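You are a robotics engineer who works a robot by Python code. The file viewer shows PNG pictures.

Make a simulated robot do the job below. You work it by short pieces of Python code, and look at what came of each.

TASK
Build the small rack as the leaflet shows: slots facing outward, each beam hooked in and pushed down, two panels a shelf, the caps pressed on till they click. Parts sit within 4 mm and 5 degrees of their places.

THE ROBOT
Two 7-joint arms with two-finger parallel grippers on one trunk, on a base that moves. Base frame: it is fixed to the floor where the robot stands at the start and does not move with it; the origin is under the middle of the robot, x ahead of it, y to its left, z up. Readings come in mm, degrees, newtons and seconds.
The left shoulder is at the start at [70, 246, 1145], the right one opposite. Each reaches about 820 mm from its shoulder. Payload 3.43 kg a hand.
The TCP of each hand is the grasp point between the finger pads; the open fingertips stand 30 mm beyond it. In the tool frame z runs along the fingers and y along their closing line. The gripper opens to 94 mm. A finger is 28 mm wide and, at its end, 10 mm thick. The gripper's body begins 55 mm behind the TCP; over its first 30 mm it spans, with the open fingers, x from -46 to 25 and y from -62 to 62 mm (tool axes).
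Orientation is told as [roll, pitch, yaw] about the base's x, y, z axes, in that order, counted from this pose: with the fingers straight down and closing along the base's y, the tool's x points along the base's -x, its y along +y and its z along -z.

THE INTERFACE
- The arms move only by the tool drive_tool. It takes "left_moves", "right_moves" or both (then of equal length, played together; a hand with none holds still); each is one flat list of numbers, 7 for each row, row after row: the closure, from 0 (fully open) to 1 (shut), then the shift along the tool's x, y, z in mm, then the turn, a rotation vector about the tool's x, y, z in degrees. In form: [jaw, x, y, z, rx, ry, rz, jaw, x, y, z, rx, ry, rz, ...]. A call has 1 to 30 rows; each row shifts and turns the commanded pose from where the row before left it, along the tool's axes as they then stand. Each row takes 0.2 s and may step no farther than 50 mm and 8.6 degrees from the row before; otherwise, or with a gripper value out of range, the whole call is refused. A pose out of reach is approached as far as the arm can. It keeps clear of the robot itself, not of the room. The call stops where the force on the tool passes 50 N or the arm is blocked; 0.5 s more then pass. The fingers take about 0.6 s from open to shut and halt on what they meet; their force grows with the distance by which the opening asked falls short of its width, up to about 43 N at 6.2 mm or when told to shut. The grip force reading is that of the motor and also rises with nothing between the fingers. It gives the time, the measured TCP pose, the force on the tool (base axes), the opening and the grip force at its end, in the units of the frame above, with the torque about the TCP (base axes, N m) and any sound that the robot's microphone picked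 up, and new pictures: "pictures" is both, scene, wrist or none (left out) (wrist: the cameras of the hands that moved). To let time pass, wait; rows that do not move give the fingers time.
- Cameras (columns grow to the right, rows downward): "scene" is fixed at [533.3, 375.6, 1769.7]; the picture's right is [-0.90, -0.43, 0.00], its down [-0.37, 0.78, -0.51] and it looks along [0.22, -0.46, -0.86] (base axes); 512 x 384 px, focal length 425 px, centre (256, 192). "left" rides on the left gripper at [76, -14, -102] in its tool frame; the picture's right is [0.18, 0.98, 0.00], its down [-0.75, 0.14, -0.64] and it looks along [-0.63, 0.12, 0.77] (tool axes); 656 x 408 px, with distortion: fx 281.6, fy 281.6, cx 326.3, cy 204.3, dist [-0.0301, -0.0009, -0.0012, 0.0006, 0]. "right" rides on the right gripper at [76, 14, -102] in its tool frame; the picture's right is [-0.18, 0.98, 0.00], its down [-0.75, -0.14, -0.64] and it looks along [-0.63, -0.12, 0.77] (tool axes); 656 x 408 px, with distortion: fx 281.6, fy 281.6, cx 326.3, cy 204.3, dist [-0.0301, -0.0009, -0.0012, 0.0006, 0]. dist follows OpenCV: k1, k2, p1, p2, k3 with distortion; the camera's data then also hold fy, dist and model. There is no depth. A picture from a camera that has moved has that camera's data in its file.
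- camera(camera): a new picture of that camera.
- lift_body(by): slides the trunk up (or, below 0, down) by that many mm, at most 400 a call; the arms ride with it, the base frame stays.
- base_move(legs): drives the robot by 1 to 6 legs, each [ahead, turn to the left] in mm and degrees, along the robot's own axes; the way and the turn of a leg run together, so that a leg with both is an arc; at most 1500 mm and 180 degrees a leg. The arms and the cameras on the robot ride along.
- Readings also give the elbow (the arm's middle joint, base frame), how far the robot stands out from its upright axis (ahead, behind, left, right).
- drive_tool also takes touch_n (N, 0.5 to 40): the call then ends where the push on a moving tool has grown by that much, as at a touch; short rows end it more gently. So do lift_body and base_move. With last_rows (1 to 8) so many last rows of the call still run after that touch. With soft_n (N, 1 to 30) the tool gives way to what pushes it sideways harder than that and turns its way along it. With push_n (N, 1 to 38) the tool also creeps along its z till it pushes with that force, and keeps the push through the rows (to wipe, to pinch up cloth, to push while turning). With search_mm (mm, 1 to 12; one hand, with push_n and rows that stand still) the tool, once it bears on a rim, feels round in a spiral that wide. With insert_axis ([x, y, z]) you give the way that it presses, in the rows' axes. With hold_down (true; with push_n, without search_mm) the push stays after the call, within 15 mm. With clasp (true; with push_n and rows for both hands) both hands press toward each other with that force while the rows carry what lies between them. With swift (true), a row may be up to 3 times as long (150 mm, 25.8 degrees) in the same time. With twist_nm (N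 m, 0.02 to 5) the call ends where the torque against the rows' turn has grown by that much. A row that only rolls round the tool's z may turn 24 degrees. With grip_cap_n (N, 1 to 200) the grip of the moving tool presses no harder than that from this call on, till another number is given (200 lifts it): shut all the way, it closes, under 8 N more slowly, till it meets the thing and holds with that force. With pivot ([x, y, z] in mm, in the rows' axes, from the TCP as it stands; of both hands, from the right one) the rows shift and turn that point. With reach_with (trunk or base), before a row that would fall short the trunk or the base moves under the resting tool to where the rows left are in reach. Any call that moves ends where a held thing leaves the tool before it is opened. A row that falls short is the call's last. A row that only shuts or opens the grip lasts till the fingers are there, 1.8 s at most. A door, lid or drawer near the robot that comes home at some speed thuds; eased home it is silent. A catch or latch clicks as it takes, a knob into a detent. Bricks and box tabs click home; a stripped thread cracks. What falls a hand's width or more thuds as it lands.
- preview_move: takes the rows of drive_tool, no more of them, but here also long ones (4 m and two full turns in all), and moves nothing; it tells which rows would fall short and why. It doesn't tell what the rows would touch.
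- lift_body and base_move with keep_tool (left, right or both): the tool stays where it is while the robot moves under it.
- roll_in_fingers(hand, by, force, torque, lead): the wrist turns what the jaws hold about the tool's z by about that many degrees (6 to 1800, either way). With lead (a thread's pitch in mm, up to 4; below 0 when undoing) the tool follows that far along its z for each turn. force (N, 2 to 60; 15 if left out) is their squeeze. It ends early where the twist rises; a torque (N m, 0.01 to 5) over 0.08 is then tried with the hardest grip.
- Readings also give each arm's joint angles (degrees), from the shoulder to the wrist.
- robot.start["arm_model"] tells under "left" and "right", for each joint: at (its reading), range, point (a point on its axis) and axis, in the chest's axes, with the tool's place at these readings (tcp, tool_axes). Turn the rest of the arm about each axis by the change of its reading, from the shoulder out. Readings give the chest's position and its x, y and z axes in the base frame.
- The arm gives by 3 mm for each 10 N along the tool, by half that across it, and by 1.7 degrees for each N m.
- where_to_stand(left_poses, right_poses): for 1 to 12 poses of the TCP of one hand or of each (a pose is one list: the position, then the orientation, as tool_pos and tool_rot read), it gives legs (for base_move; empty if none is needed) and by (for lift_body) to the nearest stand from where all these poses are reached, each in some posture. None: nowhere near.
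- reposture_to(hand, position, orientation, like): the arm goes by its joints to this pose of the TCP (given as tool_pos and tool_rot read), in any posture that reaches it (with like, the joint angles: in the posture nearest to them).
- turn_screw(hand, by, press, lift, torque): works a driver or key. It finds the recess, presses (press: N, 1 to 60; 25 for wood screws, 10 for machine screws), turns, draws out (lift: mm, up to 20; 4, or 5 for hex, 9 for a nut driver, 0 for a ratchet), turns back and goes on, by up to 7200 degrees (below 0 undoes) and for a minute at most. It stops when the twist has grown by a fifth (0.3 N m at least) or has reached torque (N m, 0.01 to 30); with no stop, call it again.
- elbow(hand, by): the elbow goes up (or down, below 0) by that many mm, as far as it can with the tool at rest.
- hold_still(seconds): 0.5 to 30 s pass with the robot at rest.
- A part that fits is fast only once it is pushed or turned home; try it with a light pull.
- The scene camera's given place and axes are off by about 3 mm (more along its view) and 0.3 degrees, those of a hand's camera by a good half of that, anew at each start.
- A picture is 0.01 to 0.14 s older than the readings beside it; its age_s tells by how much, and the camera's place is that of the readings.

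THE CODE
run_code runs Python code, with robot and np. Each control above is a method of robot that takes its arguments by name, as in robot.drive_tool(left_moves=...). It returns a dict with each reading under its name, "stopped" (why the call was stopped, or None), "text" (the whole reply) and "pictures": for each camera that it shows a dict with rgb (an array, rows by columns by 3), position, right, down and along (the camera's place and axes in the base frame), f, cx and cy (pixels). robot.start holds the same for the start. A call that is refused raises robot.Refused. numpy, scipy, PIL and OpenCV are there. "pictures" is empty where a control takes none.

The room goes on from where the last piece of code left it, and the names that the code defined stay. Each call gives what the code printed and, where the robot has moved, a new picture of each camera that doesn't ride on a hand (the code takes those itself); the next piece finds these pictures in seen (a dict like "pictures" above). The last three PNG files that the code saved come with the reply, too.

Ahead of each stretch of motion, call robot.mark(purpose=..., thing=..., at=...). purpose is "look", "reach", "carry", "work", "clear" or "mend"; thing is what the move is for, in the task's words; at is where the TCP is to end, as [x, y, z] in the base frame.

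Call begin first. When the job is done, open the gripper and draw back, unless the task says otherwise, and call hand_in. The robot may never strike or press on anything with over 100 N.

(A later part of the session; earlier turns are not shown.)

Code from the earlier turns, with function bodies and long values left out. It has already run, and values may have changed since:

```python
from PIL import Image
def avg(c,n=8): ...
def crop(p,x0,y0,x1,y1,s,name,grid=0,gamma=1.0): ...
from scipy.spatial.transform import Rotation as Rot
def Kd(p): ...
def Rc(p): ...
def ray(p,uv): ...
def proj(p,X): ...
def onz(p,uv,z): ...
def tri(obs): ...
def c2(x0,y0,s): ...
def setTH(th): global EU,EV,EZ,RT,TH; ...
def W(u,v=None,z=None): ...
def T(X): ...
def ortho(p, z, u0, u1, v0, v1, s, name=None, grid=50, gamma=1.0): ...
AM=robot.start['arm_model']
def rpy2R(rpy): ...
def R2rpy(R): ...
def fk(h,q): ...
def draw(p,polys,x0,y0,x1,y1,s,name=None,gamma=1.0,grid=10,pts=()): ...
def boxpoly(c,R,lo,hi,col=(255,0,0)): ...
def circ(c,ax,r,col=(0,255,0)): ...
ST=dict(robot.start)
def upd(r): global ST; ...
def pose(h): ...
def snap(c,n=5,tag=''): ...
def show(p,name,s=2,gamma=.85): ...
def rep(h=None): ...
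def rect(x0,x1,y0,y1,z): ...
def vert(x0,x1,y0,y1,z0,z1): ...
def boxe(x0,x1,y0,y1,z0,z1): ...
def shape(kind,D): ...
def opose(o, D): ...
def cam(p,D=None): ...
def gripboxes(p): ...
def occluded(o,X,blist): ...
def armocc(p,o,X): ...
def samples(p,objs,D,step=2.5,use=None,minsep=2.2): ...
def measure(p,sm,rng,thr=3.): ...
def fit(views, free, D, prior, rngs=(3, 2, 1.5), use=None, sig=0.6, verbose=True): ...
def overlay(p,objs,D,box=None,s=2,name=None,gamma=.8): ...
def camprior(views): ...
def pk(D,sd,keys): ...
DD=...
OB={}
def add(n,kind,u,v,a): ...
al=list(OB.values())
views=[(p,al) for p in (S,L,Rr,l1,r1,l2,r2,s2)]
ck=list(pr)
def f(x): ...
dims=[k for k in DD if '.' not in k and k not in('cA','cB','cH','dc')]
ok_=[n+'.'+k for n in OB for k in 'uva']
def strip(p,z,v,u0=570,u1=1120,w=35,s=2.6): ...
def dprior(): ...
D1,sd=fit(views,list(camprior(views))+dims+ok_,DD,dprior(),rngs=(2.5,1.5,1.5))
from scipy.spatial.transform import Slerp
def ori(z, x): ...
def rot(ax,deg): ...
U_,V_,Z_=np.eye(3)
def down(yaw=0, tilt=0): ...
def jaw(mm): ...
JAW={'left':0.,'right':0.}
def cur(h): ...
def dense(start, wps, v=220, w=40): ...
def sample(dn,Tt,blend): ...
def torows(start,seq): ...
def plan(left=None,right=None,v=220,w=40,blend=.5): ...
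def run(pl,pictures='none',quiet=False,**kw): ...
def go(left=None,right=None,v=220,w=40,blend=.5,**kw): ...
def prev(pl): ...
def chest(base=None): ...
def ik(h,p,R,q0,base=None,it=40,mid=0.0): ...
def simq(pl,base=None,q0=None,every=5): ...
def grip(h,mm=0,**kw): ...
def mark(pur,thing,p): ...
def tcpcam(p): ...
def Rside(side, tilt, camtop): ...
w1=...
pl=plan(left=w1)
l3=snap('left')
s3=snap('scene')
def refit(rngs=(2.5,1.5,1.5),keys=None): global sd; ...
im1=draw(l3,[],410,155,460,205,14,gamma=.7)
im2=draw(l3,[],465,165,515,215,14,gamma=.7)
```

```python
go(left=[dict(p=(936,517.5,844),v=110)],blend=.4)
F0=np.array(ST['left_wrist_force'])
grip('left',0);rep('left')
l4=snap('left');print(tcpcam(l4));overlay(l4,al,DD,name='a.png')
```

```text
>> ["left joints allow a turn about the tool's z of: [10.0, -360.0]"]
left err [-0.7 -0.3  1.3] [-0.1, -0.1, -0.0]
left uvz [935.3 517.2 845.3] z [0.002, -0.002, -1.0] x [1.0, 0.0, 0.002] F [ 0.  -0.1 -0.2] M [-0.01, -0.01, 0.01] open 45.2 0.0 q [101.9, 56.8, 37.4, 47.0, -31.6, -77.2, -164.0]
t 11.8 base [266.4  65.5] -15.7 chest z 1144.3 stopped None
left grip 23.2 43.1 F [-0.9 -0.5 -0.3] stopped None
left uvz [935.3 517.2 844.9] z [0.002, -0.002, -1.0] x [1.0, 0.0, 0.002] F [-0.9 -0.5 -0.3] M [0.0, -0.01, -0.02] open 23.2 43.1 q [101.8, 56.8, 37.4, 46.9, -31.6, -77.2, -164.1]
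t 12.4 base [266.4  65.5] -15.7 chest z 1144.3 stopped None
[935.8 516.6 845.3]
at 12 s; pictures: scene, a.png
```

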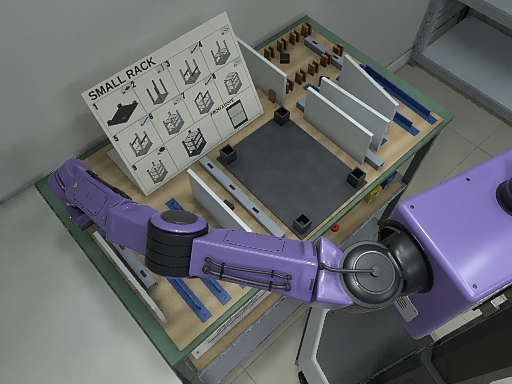

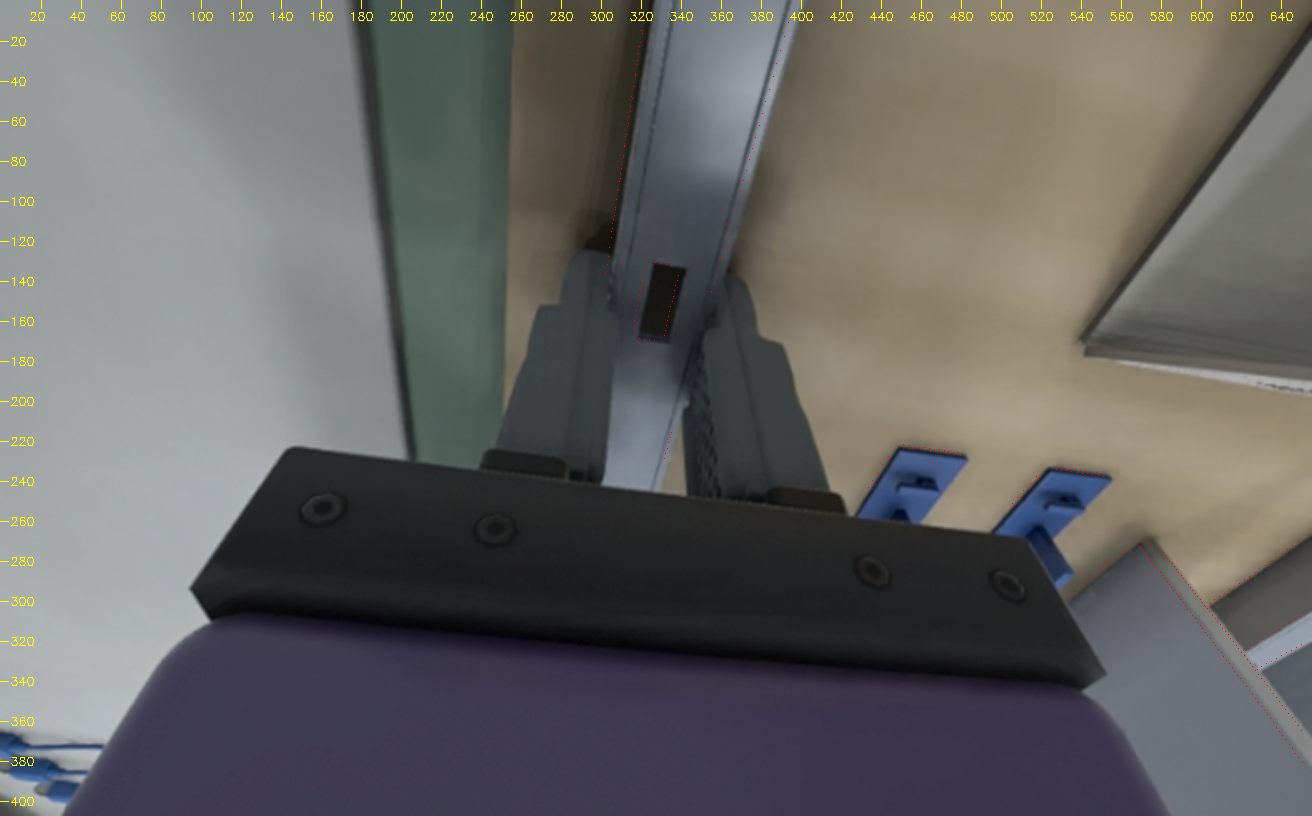

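```python
views.append((l4,[o for o in al if o['name']!='B_']))
mark('carry','post (leftmost)',(800,70,850))
go(left=[dict(p=(936,511,895),v=120),dict(p=(905,490,995)),dict(p=(800,370,1010)),dict(p=(800,200,1005)),dict(p=(800,70,950)),dict(p=(800,70,868),v=150)])
print(np.array(ST['left_wrist_force'])-F0)
l5=snap('left');s5=snap('scene');print(tcpcam(l5));overlay(l5,[o for o in al if o['name']!='B_'],DD,name='a.png');show(s5,'b.png',3)
```

```text
>> ["left joints allow a turn about the tool's z of: [90.0, -270.0]"]
left err [-0.3  0.3  1.5] [-0.1, -0.2, -0.0]
left uvz [799.7  70.3 869.5] z [0.003, -0.002, -1.0] x [1.0, 0.0, 0.003] F [ 0.1  0.6 -2.4] M [-0.01, -0.1, -0.01] open 23.2 43.1 q [113.5, 27.4, 45.6, 96.0, -51.1, -66.6, -92.3]
t 17.1 base [266.4  65.5] -15.7 chest z 1145.6 stopped None
[ 0.3  0.6 -2.2]
[799.4  69.9 870.5]
at 17 s; pictures: scene, a.png, b.png
```

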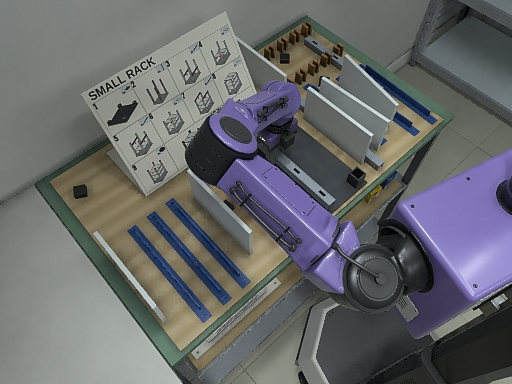

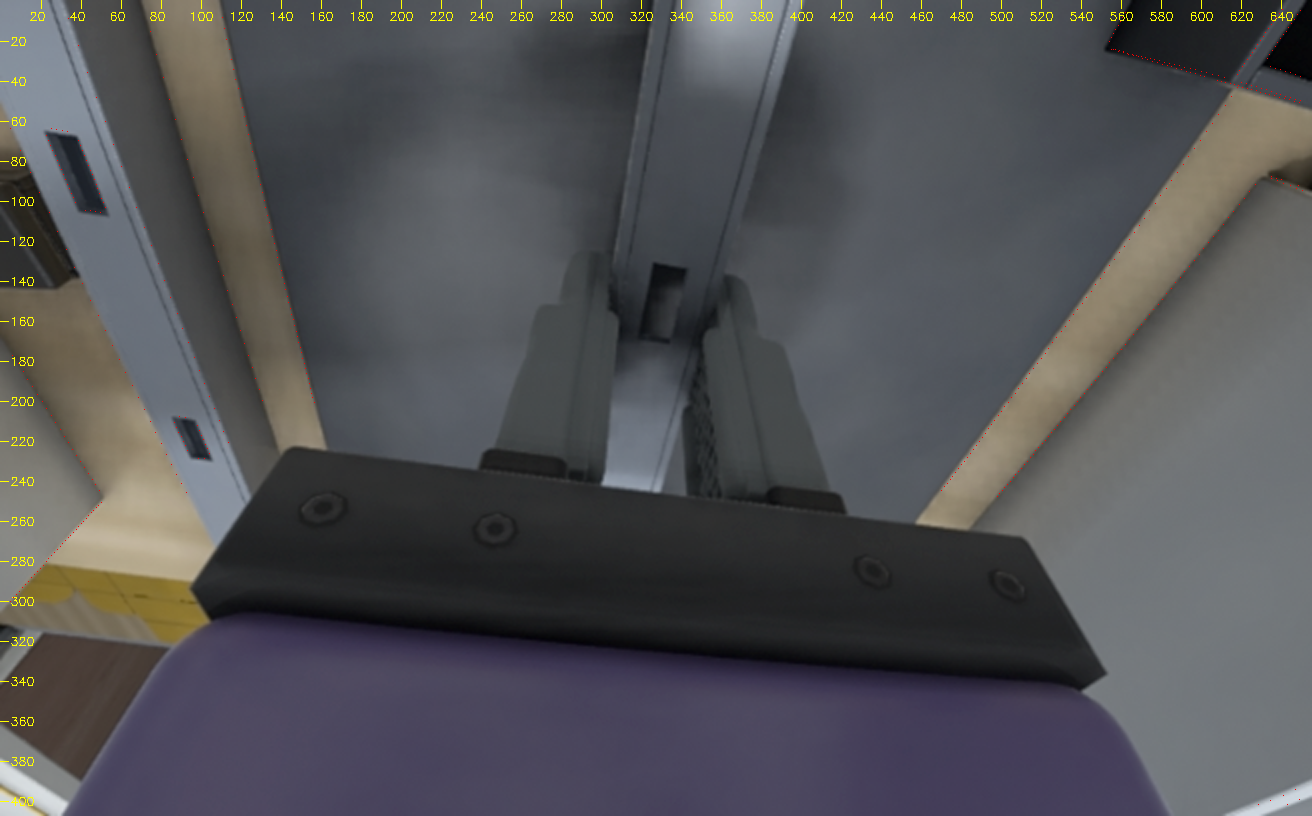

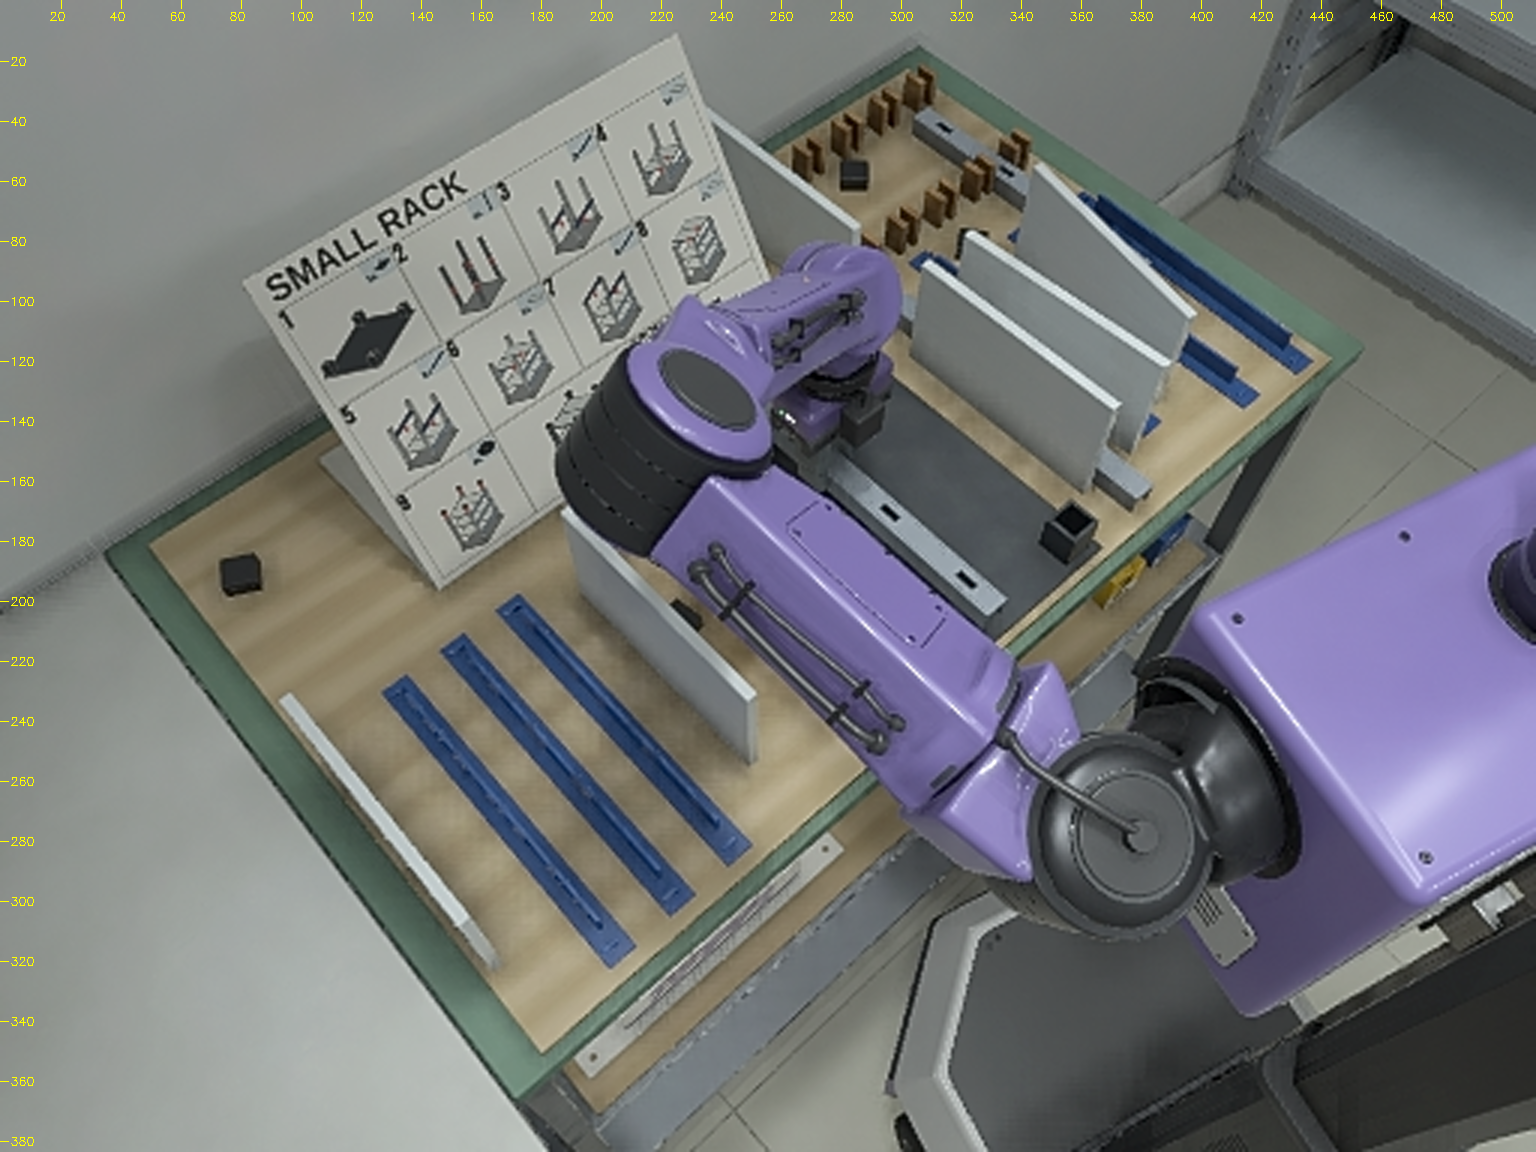

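```python
noB=[o for o in al if o['name']!='B_']
views.append((l5,noB))
refit((2,1.5))
im1=draw(l5,[],540,0,656,70,10,gamma=.45)
im2=draw(l3,[],580,330,656,400,10,gamma=.45);im2=np.pad(im2,((0,0),(0,400),(0,0)))
Image.fromarray(np.vstack([im1,im2])).save('a.png')
im1=draw(l5,[],0,60,70,160,10,gamma=.5);im2=draw(l4,[],430,215,500,315,10,gamma=.6)
Image.fromarray(np.hstack([im1,im2])).save('b.png')
crop(s5,245,95,345,215,10,'c.png',10,.6)
```

```text
rng 2 n 9819 med [(0, 1662, 0.08), (1, 522, 0.18), (2, 858, 0.13), (3, 1435, 0.15), (4, 1521, 0.15), (6, 940, 0.13), (7, 450, 0.2), (10, 1012, 0.09), (9, 797, 0.27), (11, 166, 0.3), (12, 456, 0.19)]
rng 1.5 n 9766 med [(0, 1665, 0.08), (1, 514, 0.17), (2, 849, 0.12), (3, 1422, 0.15), (4, 1503, 0.15), (6, 937, 0.13), (7, 448, 0.2), (10, 1008, 0.09), (9, 791, 0.27), (11, 172, 0.26), (12, 457, 0.17)]
zt 810.27(1.22), bL 328.70(0.50), bW 248.47(0.40), bT 5.04(0.19), sU 279.73(0.34), sV 200.19(0.29), sA 31.88(0.17), sB 31.71(0.17), sH 44.69(0.18), sW 3.67(0.09), pL 310.11(0.53), pW 24.05(0.13), pD 23.21(0.11), s0 94.93(0.47), sP 89.86(0.29), slL 19.81(0.19), slW 7.56(0.11), mL 304.07(0.39), mW 26.21(0.16), mT 1.30(0.20), lL 248.99(1.01), lY -1.24(0.16), lT 2.31(0.28), lH 23.81(0.51), nL 220.17(0.31), nT 9.87(0.11), nH 123.76(0.17)
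right.tx 1.09(0.87), right.ty 0.27(1.00), right.tz 1.71(1.21), right.rx -0.07(0.07), right.ry 0.11(0.06), right.rz -0.07(0.06), left.tx 0.15(0.37), left.ty 0.67(0.82), left.tz 0.74(0.97), left.rx -0.10(0.05), left.ry 0.08(0.05), left.rz 0.04(0.05), scene.tx 1.95(1.44), scene.ty -0.18(1.45), scene.tz -0.55(1.41), scene.rx 0.08(0.07), scene.ry 0.17(0.07), scene.rz 0.18(0.06)
B 753.4 56.0 0.04; A_ 622.9 214.9 -0.11; B_ 1042.9 517.5 180.04; C_ 596.4 -129.4 0.13; D_ 770.8 -339.1 0.17; m1 745.7 353.8 -0.08; m2 745.9 411.7 -0.01; m3 746.0 469.9 0.06; m4 795.5 -202.9 181.48; m5 753.0 -301.4 0.12; m6 744.0 -379.2 -2.32; n1 760.9 543.9 0.45; n2 754.7 295.2 0.19; n3 749.9 -104.6 0.21; n4 750.2 -165.5 3.28; n5 769.2 -251.6 -10.70; n6 1041.1 -88.9 -0.20
at 17 s; pictures: a.png, b.png, c.png
```

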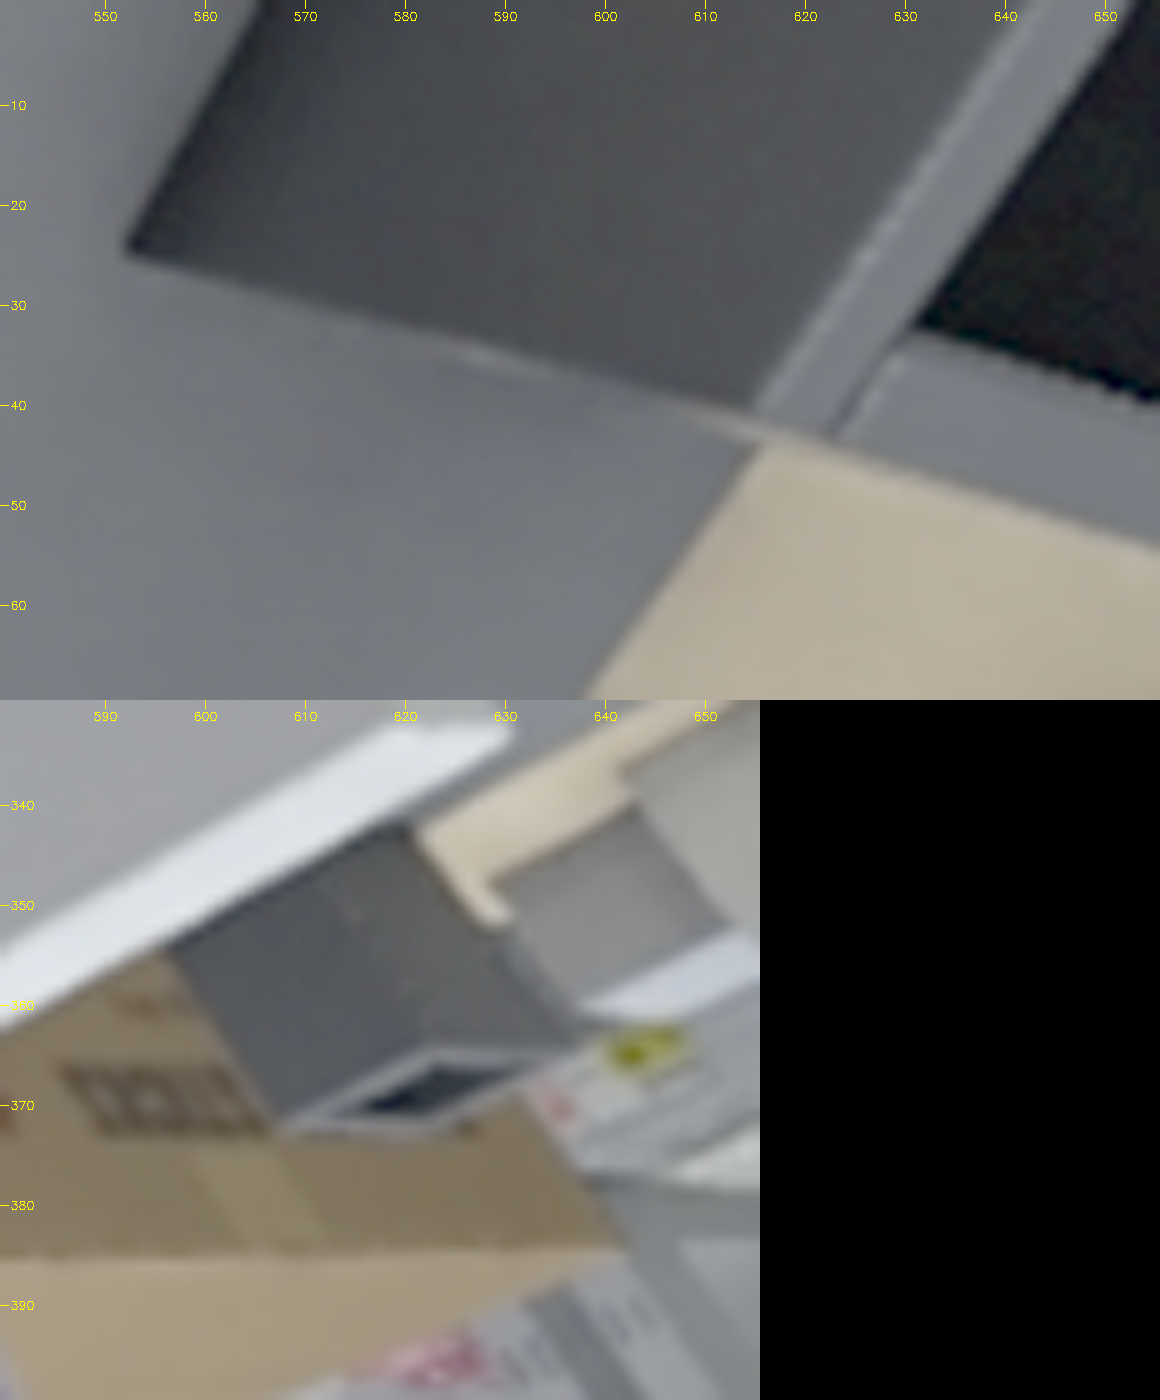

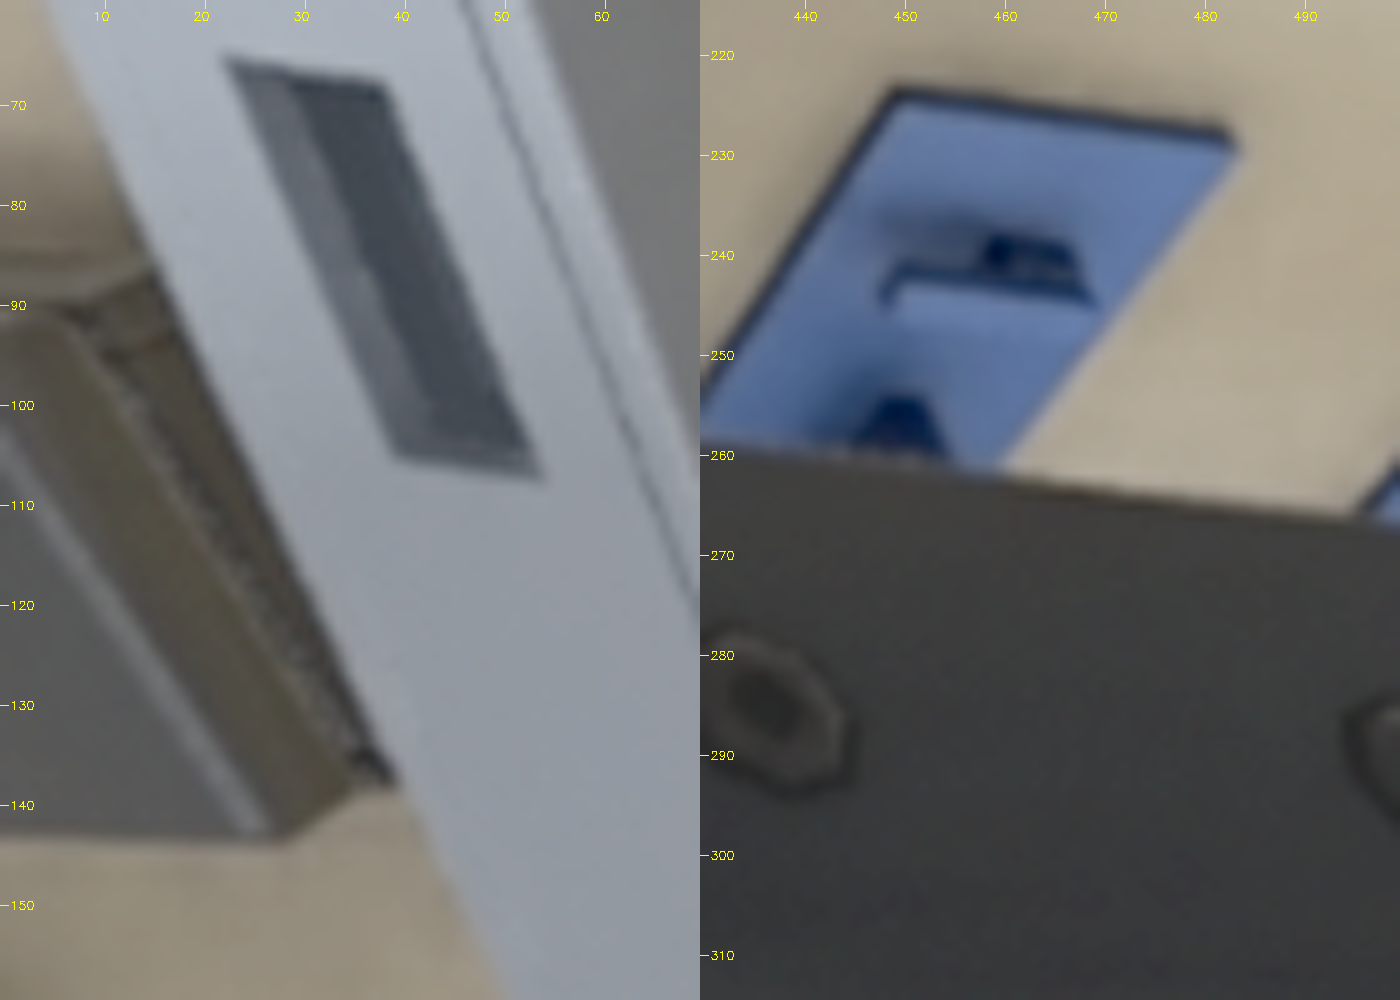

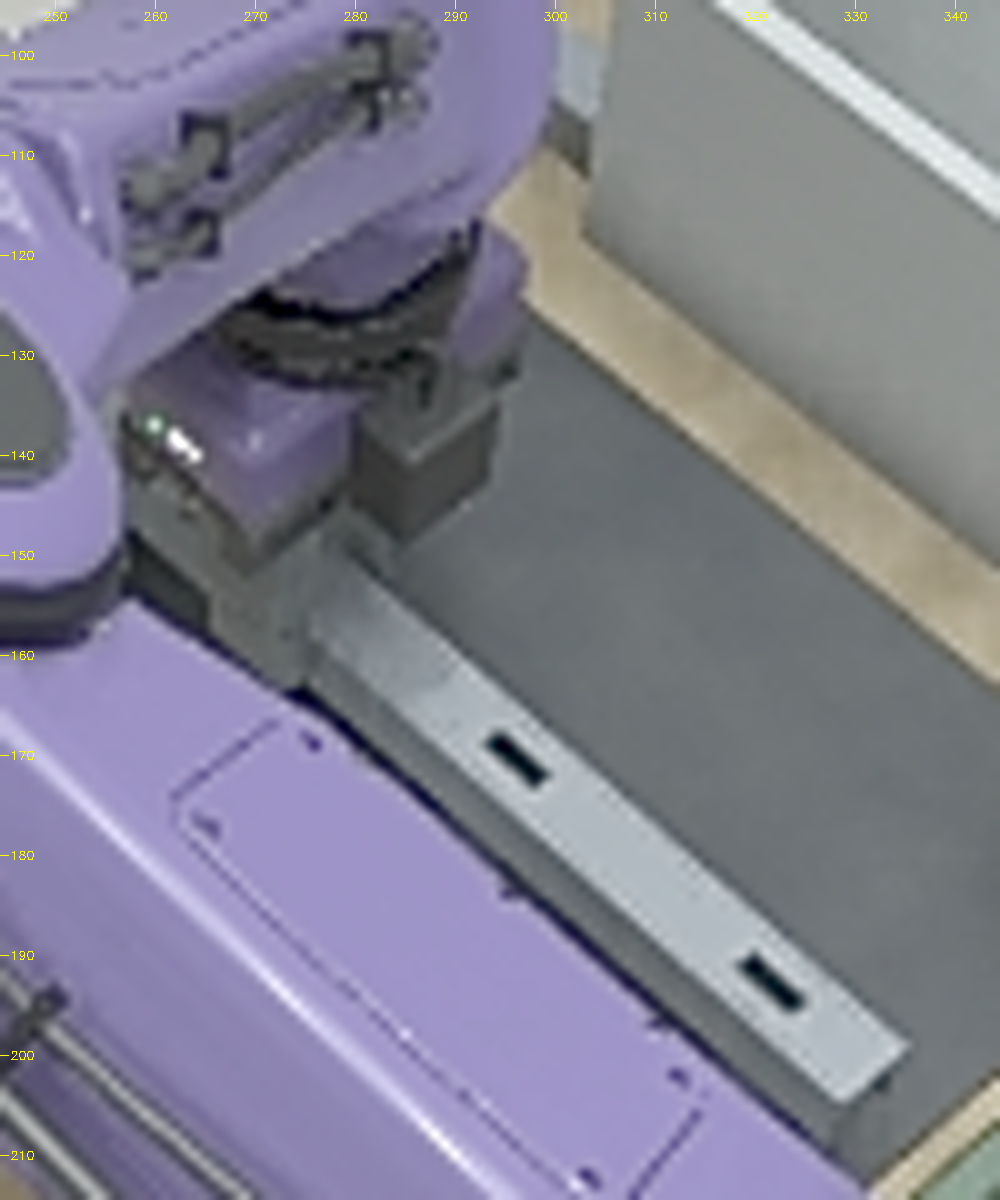

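```python
mark('carry','post (leftmost)',(800,70,849))
go(left=[dict(p=(800,70,853),v=80)],blend=.2,quiet=True)
go(left=[dict(p=(800,70,846),v=15)],blend=.01,touch_n=3)
```

```text
>> ["left joints allow a turn about the tool's z of: [90.0, -270.0]"]
>> ["left joints allow a turn about the tool's z of: [90.0, -270.0]", "stopped in row 3 (left hand): the force on the tool changed by as much as was asked; the commanded pose now lies on the row's line, as far along as the tool got"]
left err [-0.3  0.1  3.5] [-0.1, -0.1, -0.0]
left uvz [799.7  70.1 849.5] z [0.002, -0.002, -1.0] x [1.0, 0.0, 0.002] F [-0.4 -0.5 -2.2] M [-0.01, -0.11, 0.01] open 23.2 42.7 q [111.3, 26.5, 44.7, 94.9, -52.8, -64.2, -92.8]
t 19.2 base [266.4  65.5] -15.7 chest z 1145.5 stopped stopped in row 3 (left hand): the force on the tool changed by as much as was asked; the commanded pose now lies on the row's line, as far along as the tool got
at 19 s; pictures: scene
```

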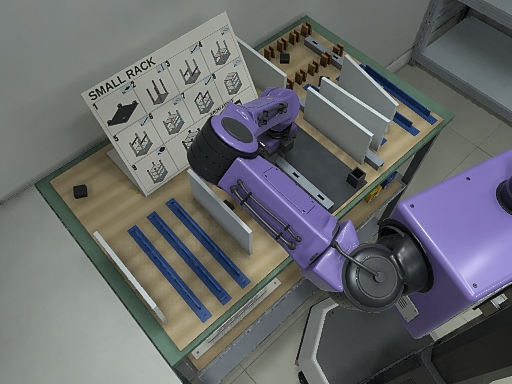

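```python
mark('reach','post (leftmost)',(686,70,851))
go(left=[dict(p=(799.7,70.1,850),j=jaw(42),t=.45),dict(p=(750,70.1,856),R=down(180,7)),dict(p=(686,70.1,850.5),R=down(180,15))],v=160,blend=.3)
grip('left',0);rep('left')
l6=snap('left');s6=snap('scene');print(tcpcam(l6))
DD['B2.u'],DD['B2.v'],DD['B2.z']=907.3,70.1,815.3
for k in('ru','rv','rz'):DD['B2.'+k]=0
OB2=dict(name='B2',kind='post',free=True,R0=Rot.from_rotvec([0,0,np.pi]).as_matrix())
overlay(l6,noB+[OB2],DD,name='a.png');overlay(s6,noB+[OB2],DD,(200,80,400,260),6,name='b.png');
```

```text
>> ["left joints allow a turn about the tool's z of: [120.0, -220.0]"]
left err [0.2 1.7 0.3] [-0.19, 0.1, 0.05]
left uvz [686.2  71.8 850.8] z [0.257, -0.003, -0.966] x [0.966, 0.002, 0.257] F [-0.6  0.4  0. ] M [0.02, 0.03, 0.02] open 42.0 0.0 q [124.7, 18.6, 36.7, 125.9, -86.8, -52.7, -48.8]
t 21.4 base [266.4  65.5] -15.7 chest z 1146.0 stopped None
left grip 23.5 43.2 F [-0.1  0.4  0.5] stopped None
left uvz [686.   71.7 851.1] z [0.257, -0.001, -0.966] x [0.966, 0.002, 0.257] F [-0.1  0.4  0.5] M [-0.01, -0.32, 0.08] open 23.5 43.2 q [124.8, 18.6, 36.7, 125.9, -86.8, -52.8, -48.8]
t 21.9 base [266.4  65.5] -15.7 chest z 1146.0 stopped None
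[685.7  71.1 850.9]
at 22 s; pictures: scene, a.png, b.png
```

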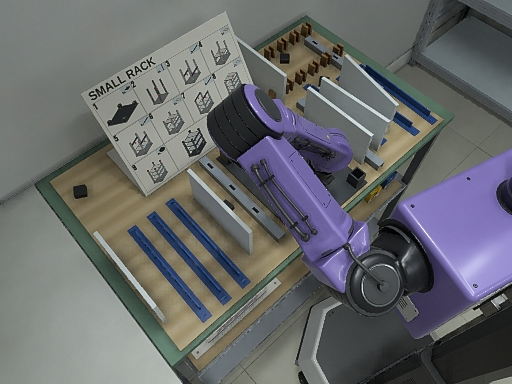

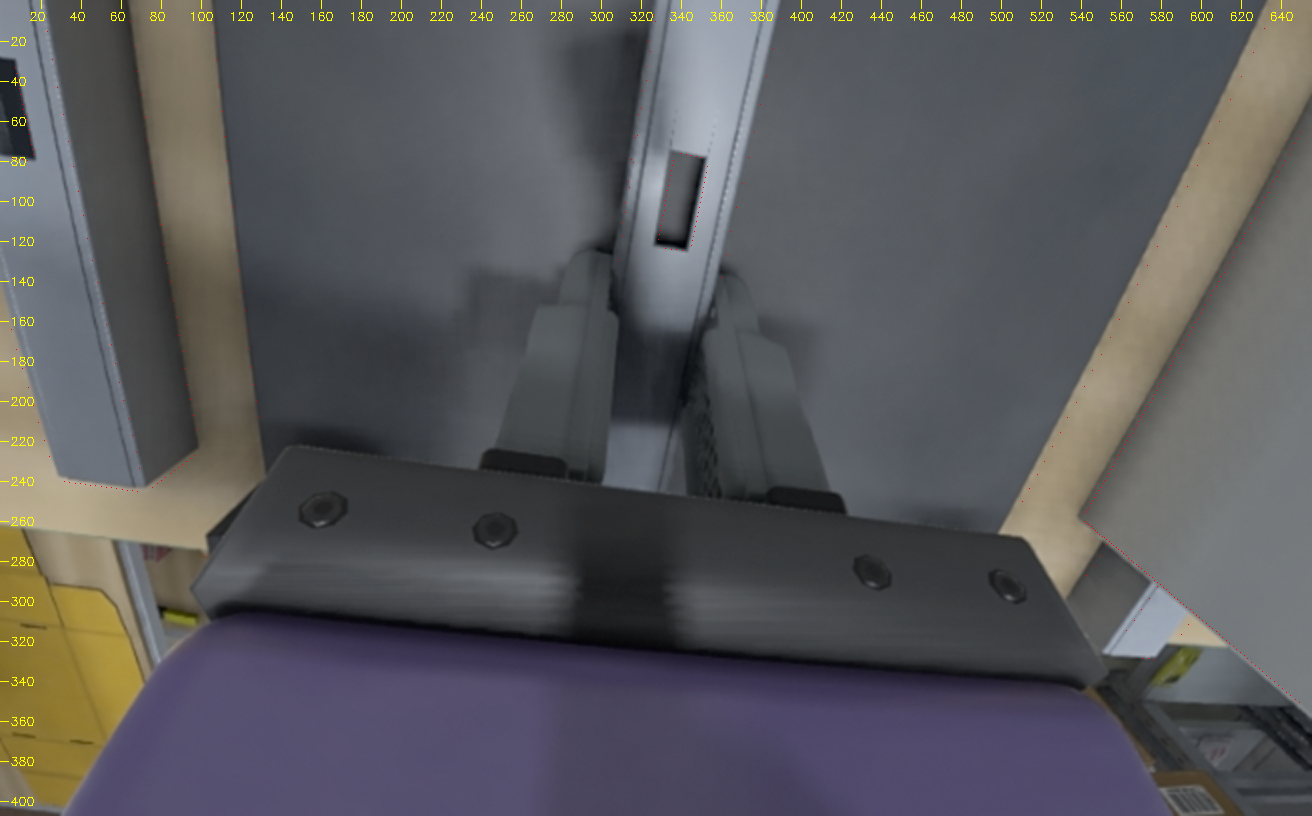

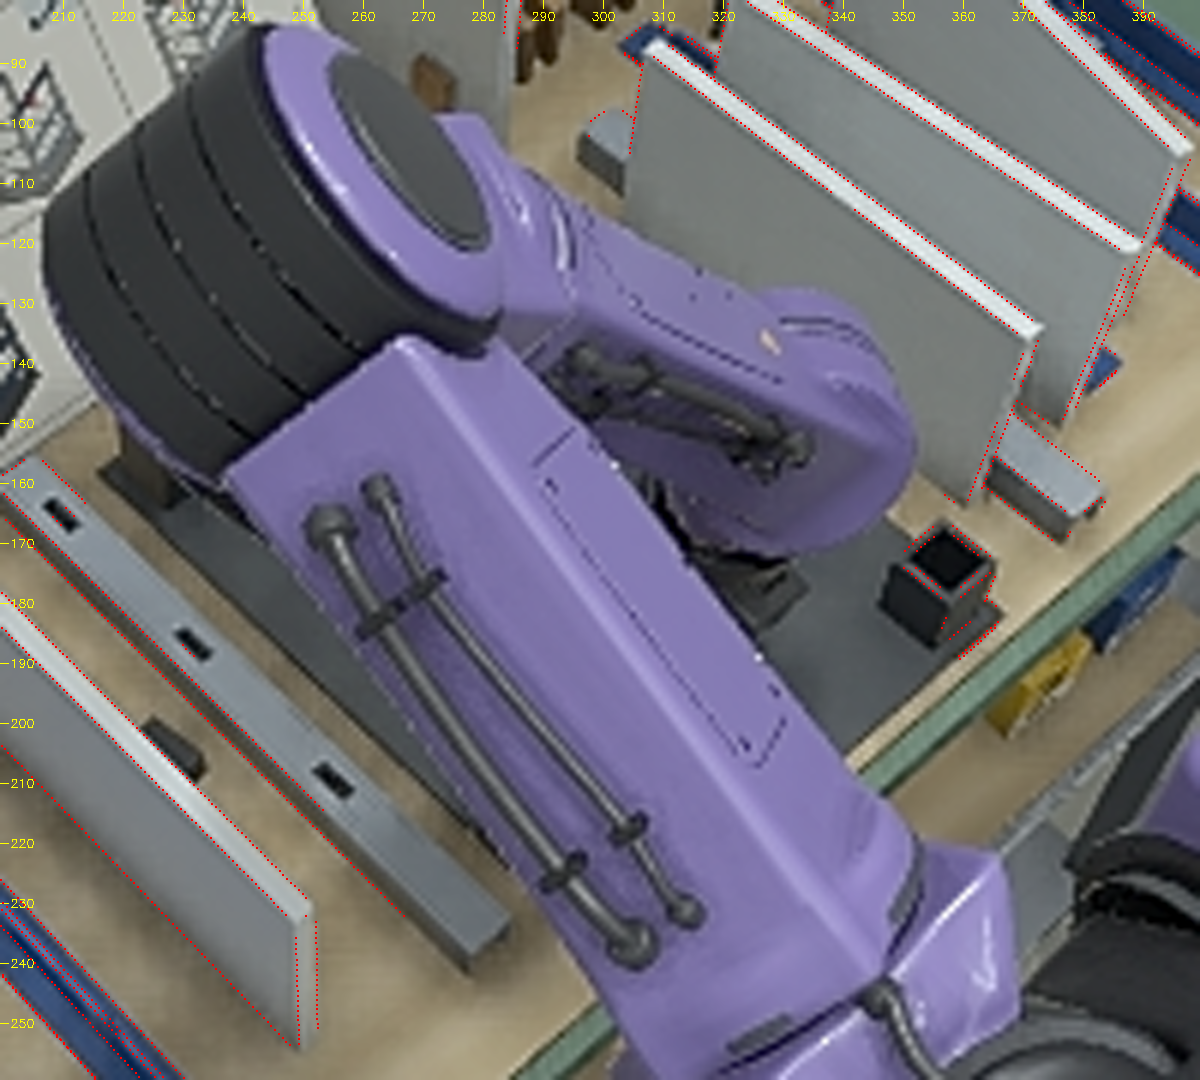

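```python
src3=r'''
def boxpts(b,st=9):
    ax=[np.linspace(b[2*i],b[2*i+1],max(2,int(np.ceil((b[2*i+1]-b[2*i])/st))+1)) for i in range(3)]
    G=np.stack(np.meshgrid(*ax,indexing='ij'),-1).reshape(-1,3);lo=np.array(b[0::2]);hi=np.array(b[1::2])
    return G[(np.isclose(G,lo)|np.isclose(G,hi)).any(1)]
def sdbox(X,R,t,b):
    Y=(X-t)@R;lo=np.array(b[0::2]);hi=np.array(b[1::2]);d=np.abs(Y-(lo+hi)/2)-(hi-lo)/2
    return np.linalg.norm(np.maximum(d,0),axis=1)+np.minimum(d.max(1),0)
def gboxes(h,w):
    cy=-14 if h=='left' else 14
    return {'tip':[(-14,14,w,w+10,8,30),(-14,14,-w-10,-w,8,30)],'finger':[(-16,16,w,w+17,-72,8),(-16,16,-w-17,-w,-72,8)],
      'body':[(-25,25,-46,46,-115,-55),(-46,-25,-20,20,-115,-70)],'cam':[(25,95,cy-25,cy+25,-128,-85)],'flange':[(-33,33,-33,33,-165,-115)]}
HELD={'left':None,'right':None}; LOOSE=set(OB); EXTRA={}
def obstacles():
    o={}
    for n in LOOSE:
        R,t=opose(OB[n],DD);o[n]=[(R,t,b) for b in shape(OB[n]['kind'],DD)[1]]
    o['table']=[(RT,np.zeros(3),(570,1170,-440,1500,700,DD['zt']))]
    a=np.arctan2(155,256);o['leaflet']=[(rot(V_,np.degrees(a))@RT,W(950,0,810),(0,8,-33,392,0,300))]
    o['blocks']=[(RT,np.zeros(3),(u,u+24,v-3,v+3,810,850)) for u in(960,1098) for k in range(6) for v in(-79.5-56*k,-98-56*k)]
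    o.update(EXTRA);return o
def check(pl,base=None,q0=None,skip=(),thr=15,held=None,fixed=True):
    obs=obstacles();best={};held=held or HELD;Q={h:np.array(ST[h+'_joint angles'] if not q0 or h not in q0 else q0[h]) for h in('left','right')};n=len(next(iter(pl.values())));emax=0
    lim={h:[999,0] for h in pl}
    for i in range(n):
        parts={};bx={}
        for h in('left','right'):
            if h in pl: p,R,j=pl[h][i]
            elif fixed: (p,R),j=cur(h),JAW[h]
            else: continue
            Q[h],e,pts=ik(h,p,R,Q[h],base);emax=max(emax,e);pts=W(pts)
            if h in pl:
                rg=np.array(AM[h]['range']);d=np.minimum(Q[h]-rg[:,0],rg[:,1]-Q[h])
                if d.min()<lim[h][0]: lim[h]=[round(float(d.min())),int(d.argmin())+1,i]
            w=max((1-j)*47,(held[h] or {}).get('w',0)/2);gb=gboxes(h,w);bx[h]={k:[(R,p,b) for b in v] for k,v in gb.items()}
            parts[h]={k:(np.vstack([boxpts(b) for b in v])@R.T+p,0) for k,v in gb.items()}
            parts[h]['wrist']=(pts[5:6],54);parts[h]['fore']=(np.linspace(pts[3],pts[5],12),50);parts[h]['upper']=(np.linspace(pts[1],pts[3],10),65)
            if held[h]:
                H=held[h];Ro=R@H['R'];to=p+R@H['t'];B=shape(H['kind'],DD)[1]
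                parts[h]['held']=(np.vstack([boxpts(b) for b in B])@Ro.T+to,0);bx[h]['held']=[(Ro,to,b) for b in B]
        for h in parts:
            o2=dict(obs) if h in pl else {};oh='left' if h=='right' else 'right'
            if oh in bx: o2.update({oh+'_'+k:v for k,v in bx[oh].items()})
            for pn,(X,r) in parts[h].items():
                c=X.mean(0);rad=np.linalg.norm(X-c,axis=1).max()+r
                for on,bs in o2.items():
                    if on in skip or (pn,on) in skip: continue
                    for R,t,b in bs:
                        if sdbox(c[None],R,t,b)[0]>rad+thr: continue
                        d=sdbox(X,R,t,b).min()-r
                        if d<thr and d<best.get((h,pn,on),(99,))[0]: best[(h,pn,on)]=(round(float(d),1),i)
        if len(parts)==2:
            for a in('wrist','fore','upper'):
                for b in('wrist','fore','upper'):
                    (X,r),(Y,s)=parts['left'][a],parts['right'][b];d=np.linalg.norm(X[:,None]-Y[None],axis=2).min()-r-s
                    if d<thr and d<best.get(('arms',a,b),(99,))[0]: best[('arms',a,b)]=(round(float(d),1),i)
    print('rows',n,'ik err %.1f'%emax,'joint margin',lim,'end q',{h:np.round(Q[h]).astype(int).tolist() for h in pl})
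    print('  near:','; '.join('%s %s-%s %.1f@%d'%(*k,*v) for k,v in sorted(best.items(),key=lambda x:x[1][0])))
    return Q
def best_pose(h,pic=None):
    p,R=pose(h)
    if pic is not None:
        p=(p+pic['position']-R@np.array([76,-14 if h=='left' else 14,-102.8]))/2
    return p,R
def hold(h,kind,Ro,to,w,pic=None):
    p,R=best_pose(h,pic);HELD[h]=dict(kind=kind,R=R.T@Ro,t=R.T@(to-p),w=w)
def toolfor(h,Ro,to):
    H=HELD[h];R=Ro@H['R'].T;return dict(p=T(to-R@H['t']),R=R)
def heldpose(h,pic=None):
    p,R=best_pose(h,pic);H=HELD[h];return R@H['R'],p+R@H['t']
def sock(su,sv):
    R,t=opose(OB['B'],DD);return T(t+R@np.array([su*DD['sU']/2,sv*DD['sV']/2,0]))
def postpose(su,sv,dz,du=0,dv=0):
    R,t=opose(OB['B'],DD);Rl=np.stack([Z_,np.cross(sv*V_,Z_),sv*V_],1)
    return R@Rl,t+R@np.array([su*DD['sU']/2+du,sv*(DD['sV']/2-DD['pD']/2)+dv,DD['bT']+dz])
def setfree(n,kind,Ro,to):
    OB[n]=dict(name=n,kind=kind,free=True,R0=RT.T@Ro);DD[n+'.u'],DD[n+'.v'],DD[n+'.z']=T(to)
    for k in('ru','rv','rz'):DD[n+'.'+k]=0.
    return OB[n]
def lookat(h,campos,target,off=22,camtop=False):
    # tool pose that puts the hand camera at campos with target 'off' degrees from tool z toward -x
    d=np.array(target,float)-campos;d/=np.linalg.norm(d);up=Z_-d*d[2];up/=np.linalg.norm(up);s=1 if camtop else -1;a=np.radians(off)
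    z=d*np.cos(a)+s*up*np.sin(a);x=s*up*np.cos(a)-d*np.sin(a);R=ori(z,x)
    return dict(p=np.array(campos,float)-T(R@np.array([76,-14 if h=='left' else 14,-102.])),R=R)
def scene_objs(): return [OB[n] for n in sorted(LOOSE)]
'''
exec(src3)
LOOSE.discard('B_')
DD['B2.v']=71.3
hold('left','post',*opose(OB2,DD),23.5,l6);print(HELD['left'])
hov=toolfor('left',*postpose(1,1,40+6));print(hov['p'],sock(1,1))
up=dict(hov);up['p']=hov['p']+[-15,-5,45]
wl=[dict(p=(690,75,900),v=150),up,dict(hov,v=120)]
ob=lookat('right',np.array([715,-20,1020]),sock(1,1)+[0,0,50],off=20);print(ob['p'])
wr=[dict(p=(560,-380,1130),R=down(15,10)),dict(ob)]
pl=plan(left=wl,right=wr);check(pl,thr=30);_=prev(pl)
```

```text
{'kind': 'post', 'R': array([[-1. , -0. ,  0.3],
       [-0. ,  1. ,  0. ],
       [-0.3,  0. , -1. ]]), 't': array([204.8,   0.3,  91. ]), 'w': 23.5}
[ 893.1  179.9 1082.7] [893.2 156.2 810.3]
[811.9  56.1 985.3]
rows 22 ik err 67.6 joint margin {'left': [16, 4, 2], 'right': [0, 1, 7]} end q {'left': [119, 67, 50, 86, 21, -69, -76], 'right': [138, -16, 33, 88, 26, -18, -43]}
  near: left held-B -1.8@8; left tip-B 8.7@0; left held-table 10.8@0; left tip-table 13.7@0; left held-A_ 16.2@11; left finger-B 29.4@0
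22 rows: right hand would fall short: row 8, 9, 10, 11, 12, 13, 14, 15 (row 8: the arm would meet the robot's body; short by 40.0 mm and 4.0 degrees; another posture of the arm reaches the last pose; with reach_with the robot looks for a place from which the rows are in reach)
at 22 s; pictures: scene
```

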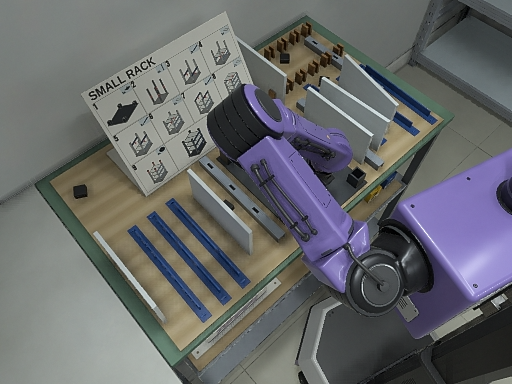

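```python
def mix(R1,R2,f): return Slerp([0,1],Rot.from_matrix([R1,R2]))(f).as_matrix()
Rc0=cur('left')[1]
wl=[dict(p=(688,72,890),v=150),dict(p=(735,95,1010),R=mix(Rc0,hov['R'],.3)),dict(p=(820,145,1110),R=mix(Rc0,hov['R'],.7)),dict(hov,p=hov['p']+[-8,-2,35]),dict(hov,v=100)]
wr=[dict(p=(650,-470,1070),R=down(10,15)),dict(p=(760,-220,1030),R=mix(down(10,15),ob['R'],.55)),dict(ob)]
pl=plan(left=wl,right=wr);check(pl,thr=35);_=prev(pl)
```

```text
rows 22 ik err 0.0 joint margin {'left': [16, 4, 2], 'right': [0, 2, 20]} end q {'left': [120, 67, 48, 86, 22, -69, -77], 'right': [142, -23, 28, 88, 53, -23, -60]}
  near: left held-B 5.7@0; left tip-B 8.6@0; left held-table 10.7@0; left tip-table 13.6@0; left finger-B 29.3@0; left finger-table 34.3@0
22 rows: right hand would fall short: row 20 (row 20: the arm would meet the robot's body; short by 10.0 mm and 1.0 degrees; another posture of the arm reaches the last pose; with reach_with the robot looks for a place from which the rows are in reach)
at 22 s; pictures: scene
```

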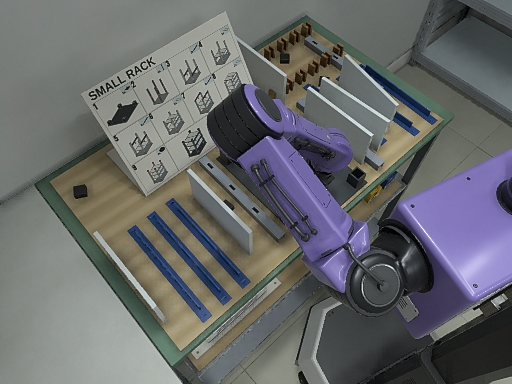

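```python
def family(h,p,R,q0,base=None,step=8,n=30,pr=True):
    q,e,pts=ik(h,p,R,q0,base,it=200);out=[(q,e,pts)];rg=np.array(AM[h]['range'])
    for sg in(1,-1):
        qq=q.copy();last=None
        for i in range(n):
            t,Q,P_,axs=fk(h,qq);J=np.vstack([np.cross(axs,t-P_).T,300*axs.T]);nv=np.linalg.svd(J)[2][-1]
            nv=nv*(np.sign(nv@last) if last is not None else sg*np.sign(nv[1]));last=nv
            q2=qq+nv*step
            if (q2<rg[:,0]).any() or (q2>rg[:,1]).any(): break
            qq,e,pts=ik(h,p,R,q2,base);out.append((qq,e,pts)) if sg>0 else out.insert(0,(qq,e,pts))
    if pr:
        for q,e,pts in out[::2]: print(np.round(q).astype(int),'e%.1f'%e,'elbow',pts[3].round())
    return out
_=family('right',W(640,-400,1080),down(15,15),ST['right_joint angles'],step=12,n=16)
print();_=family('right',W(ob['p']),ob['R'],[142,-20,28,88,53,-23,-60],step=12,n=20)
```

```text
[158 -19 -32 111  64 -65 -63] e0.0 elbow [ 411. -149. 1395.]
[164  -9 -25 111  47 -57 -55] e0.0 elbow [ 379. -187. 1415.]
[167   1 -18 111  30 -53 -45] e0.0 elbow [ 350. -228. 1423.]

[141 -22  28  88  49 -22 -58] e0.0 elbow [ 478. -123. 1335.]
[138 -17  33  88  30 -19 -46] e0.0 elbow [ 486. -147. 1333.]
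[136 -13  36  88  11 -18 -32] e0.0 elbow [ 493. -167. 1328.]
[133 -10  39  88  -7 -18 -17] e0.0 elbow [ 499. -184. 1321.]
[130  -6  43  88 -25 -19  -3] e0.0 elbow [ 506. -203. 1312.]
[125  -2  48  88 -42 -23  11] e0.0 elbow [ 513. -225. 1298.]
[119   3  56  88 -58 -30  23] e0.0 elbow [ 522. -251. 1272.]
[110   8  67  88 -71 -41  31] e0.0 elbow [ 531. -278. 1232.]
[ 98  11  80  88 -80 -53  35] e0.0 elbow [ 536. -296. 1181.]
[ 85  12  93  88 -88 -66  36] e0.0 elbow [ 536. -299. 1125.]
[ 73  10 108  88 -94 -79  36] e0.0 elbow [ 530. -287. 1068.]
at 22 s; pictures: none, as the robot has not moved
```

```python
pi_,Ri_=W(690,-300,1075),down(20,20)
fam=family('right',pi_,Ri_,[130,40,40,110,-40,-65,50],step=12,n=12)
def jpath(h,q1,n=12):
    q0=np.array(ST[h+'_joint angles']);C,A=chest();out=[]
    for f in np.linspace(0,1,n+1)[1:]:
        t,Q,_,_=fk(h,q0*(1-f)+np.array(q1)*f);out.append((A@t+C,A@Q,JAW[h]))
    return out
qr=min(fam,key=lambda x:abs(x[0][2]-45))[0];print(qr)
for p,R,j in jpath('right',qr): print(T(p),np.round(T(R[:,2]),2).tolist())
```

```text
[169  -4  -4 114  30 -43 -40] e0.0 elbow [ 355. -194. 1423.]
[169   5   1 114  12 -41 -27] e0.0 elbow [ 343. -235. 1424.]
[168  13   6 114  -5 -42 -13] e0.0 elbow [ 332. -276. 1417.]
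[167  23  11 114 -20 -46   0] e0.0 elbow [ 324. -319. 1401.]
[164  34  18 114 -34 -54  14] e0.0 elbow [ 318. -363. 1374.]
[158  45  28 114 -44 -64  25] e0.0 elbow [ 317. -405. 1336.]
[148  54  41 114 -51 -75  33] e0.0 elbow [ 321. -436. 1293.]
[135  60  56 114 -54 -84  38] e0.0 elbow [ 327. -454. 1254.]
[121  63  73 114 -57 -93  43] e0.0 elbow [ 334. -464. 1220.]
[ 106   64   89  114  -58 -101   46] e0.0 elbow [ 342. -468. 1189.]
[  92   63  106  114  -59 -109   50] e0.0 elbow [ 351. -469. 1159.]
[  78   60  122  114  -59 -118   54] e0.0 elbow [ 362. -465. 1126.]
[  65   55  137  114  -58 -130   60] e0.0 elbow [ 376. -454. 1089.]
[142.   57.1  48.6 114.5 -52.7 -79.8  35.8]
[ 454.1 -605.4 1089.4] [-0.09, 0.12, -0.99]
[ 471.2 -574.8 1044. ] [-0.18, 0.2, -0.96]
[ 488.2 -541.6 1007.8] [-0.26, 0.24, -0.94]
[ 506.  -507.6  980.5] [-0.32, 0.25, -0.91]
[ 525.2 -473.9  961.7] [-0.36, 0.24, -0.9]
[ 546.2 -441.4  951.2] [-0.36, 0.2, -0.91]
[ 569.2 -410.6  949. ] [-0.33, 0.16, -0.93]
[ 594.1 -381.9  955.4] [-0.26, 0.11, -0.96]
[ 620.  -356.   970.9] [-0.15, 0.07, -0.99]
[ 645.9 -333.2  995.8] [-0.01, 0.04, -1.0]
[ 670.  -314.3 1030.6] [0.16, 0.02, -0.99]
[ 690. -300. 1075.] [0.34, 0.0, -0.94]
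at 22 s; pictures: none, as the robot has not moved
```

```python
ob=lookat('right',np.array([750,-55,1025]),sock(1,1)+[0,0,50],off=18);print(ob['p'])
wr=[dict(p=(680,-480,1050),R=down(35,12)),dict(p=(790,-220,1030),R=mix(down(35,12),ob['R'],.6)),dict(ob)]
pl=plan(left=wl,right=wr);check(pl,thr=35);_=prev(pl)
```

```text
[830.8  39.2 993.9]
rows 22 ik err 0.0 joint margin {'left': [16, 4, 2], 'right': [3, 2, 21]} end q {'left': [120, 67, 48, 86, 22, -69, -77], 'right': [137, -20, 24, 81, 58, -35, -71]}
  near: left held-B 5.7@0; left tip-B 8.6@0; left held-table 10.7@0; left tip-table 13.6@0; left finger-B 29.3@0; left finger-table 34.3@0
22 rows: every row is in reach
at 22 s; pictures: scene
```

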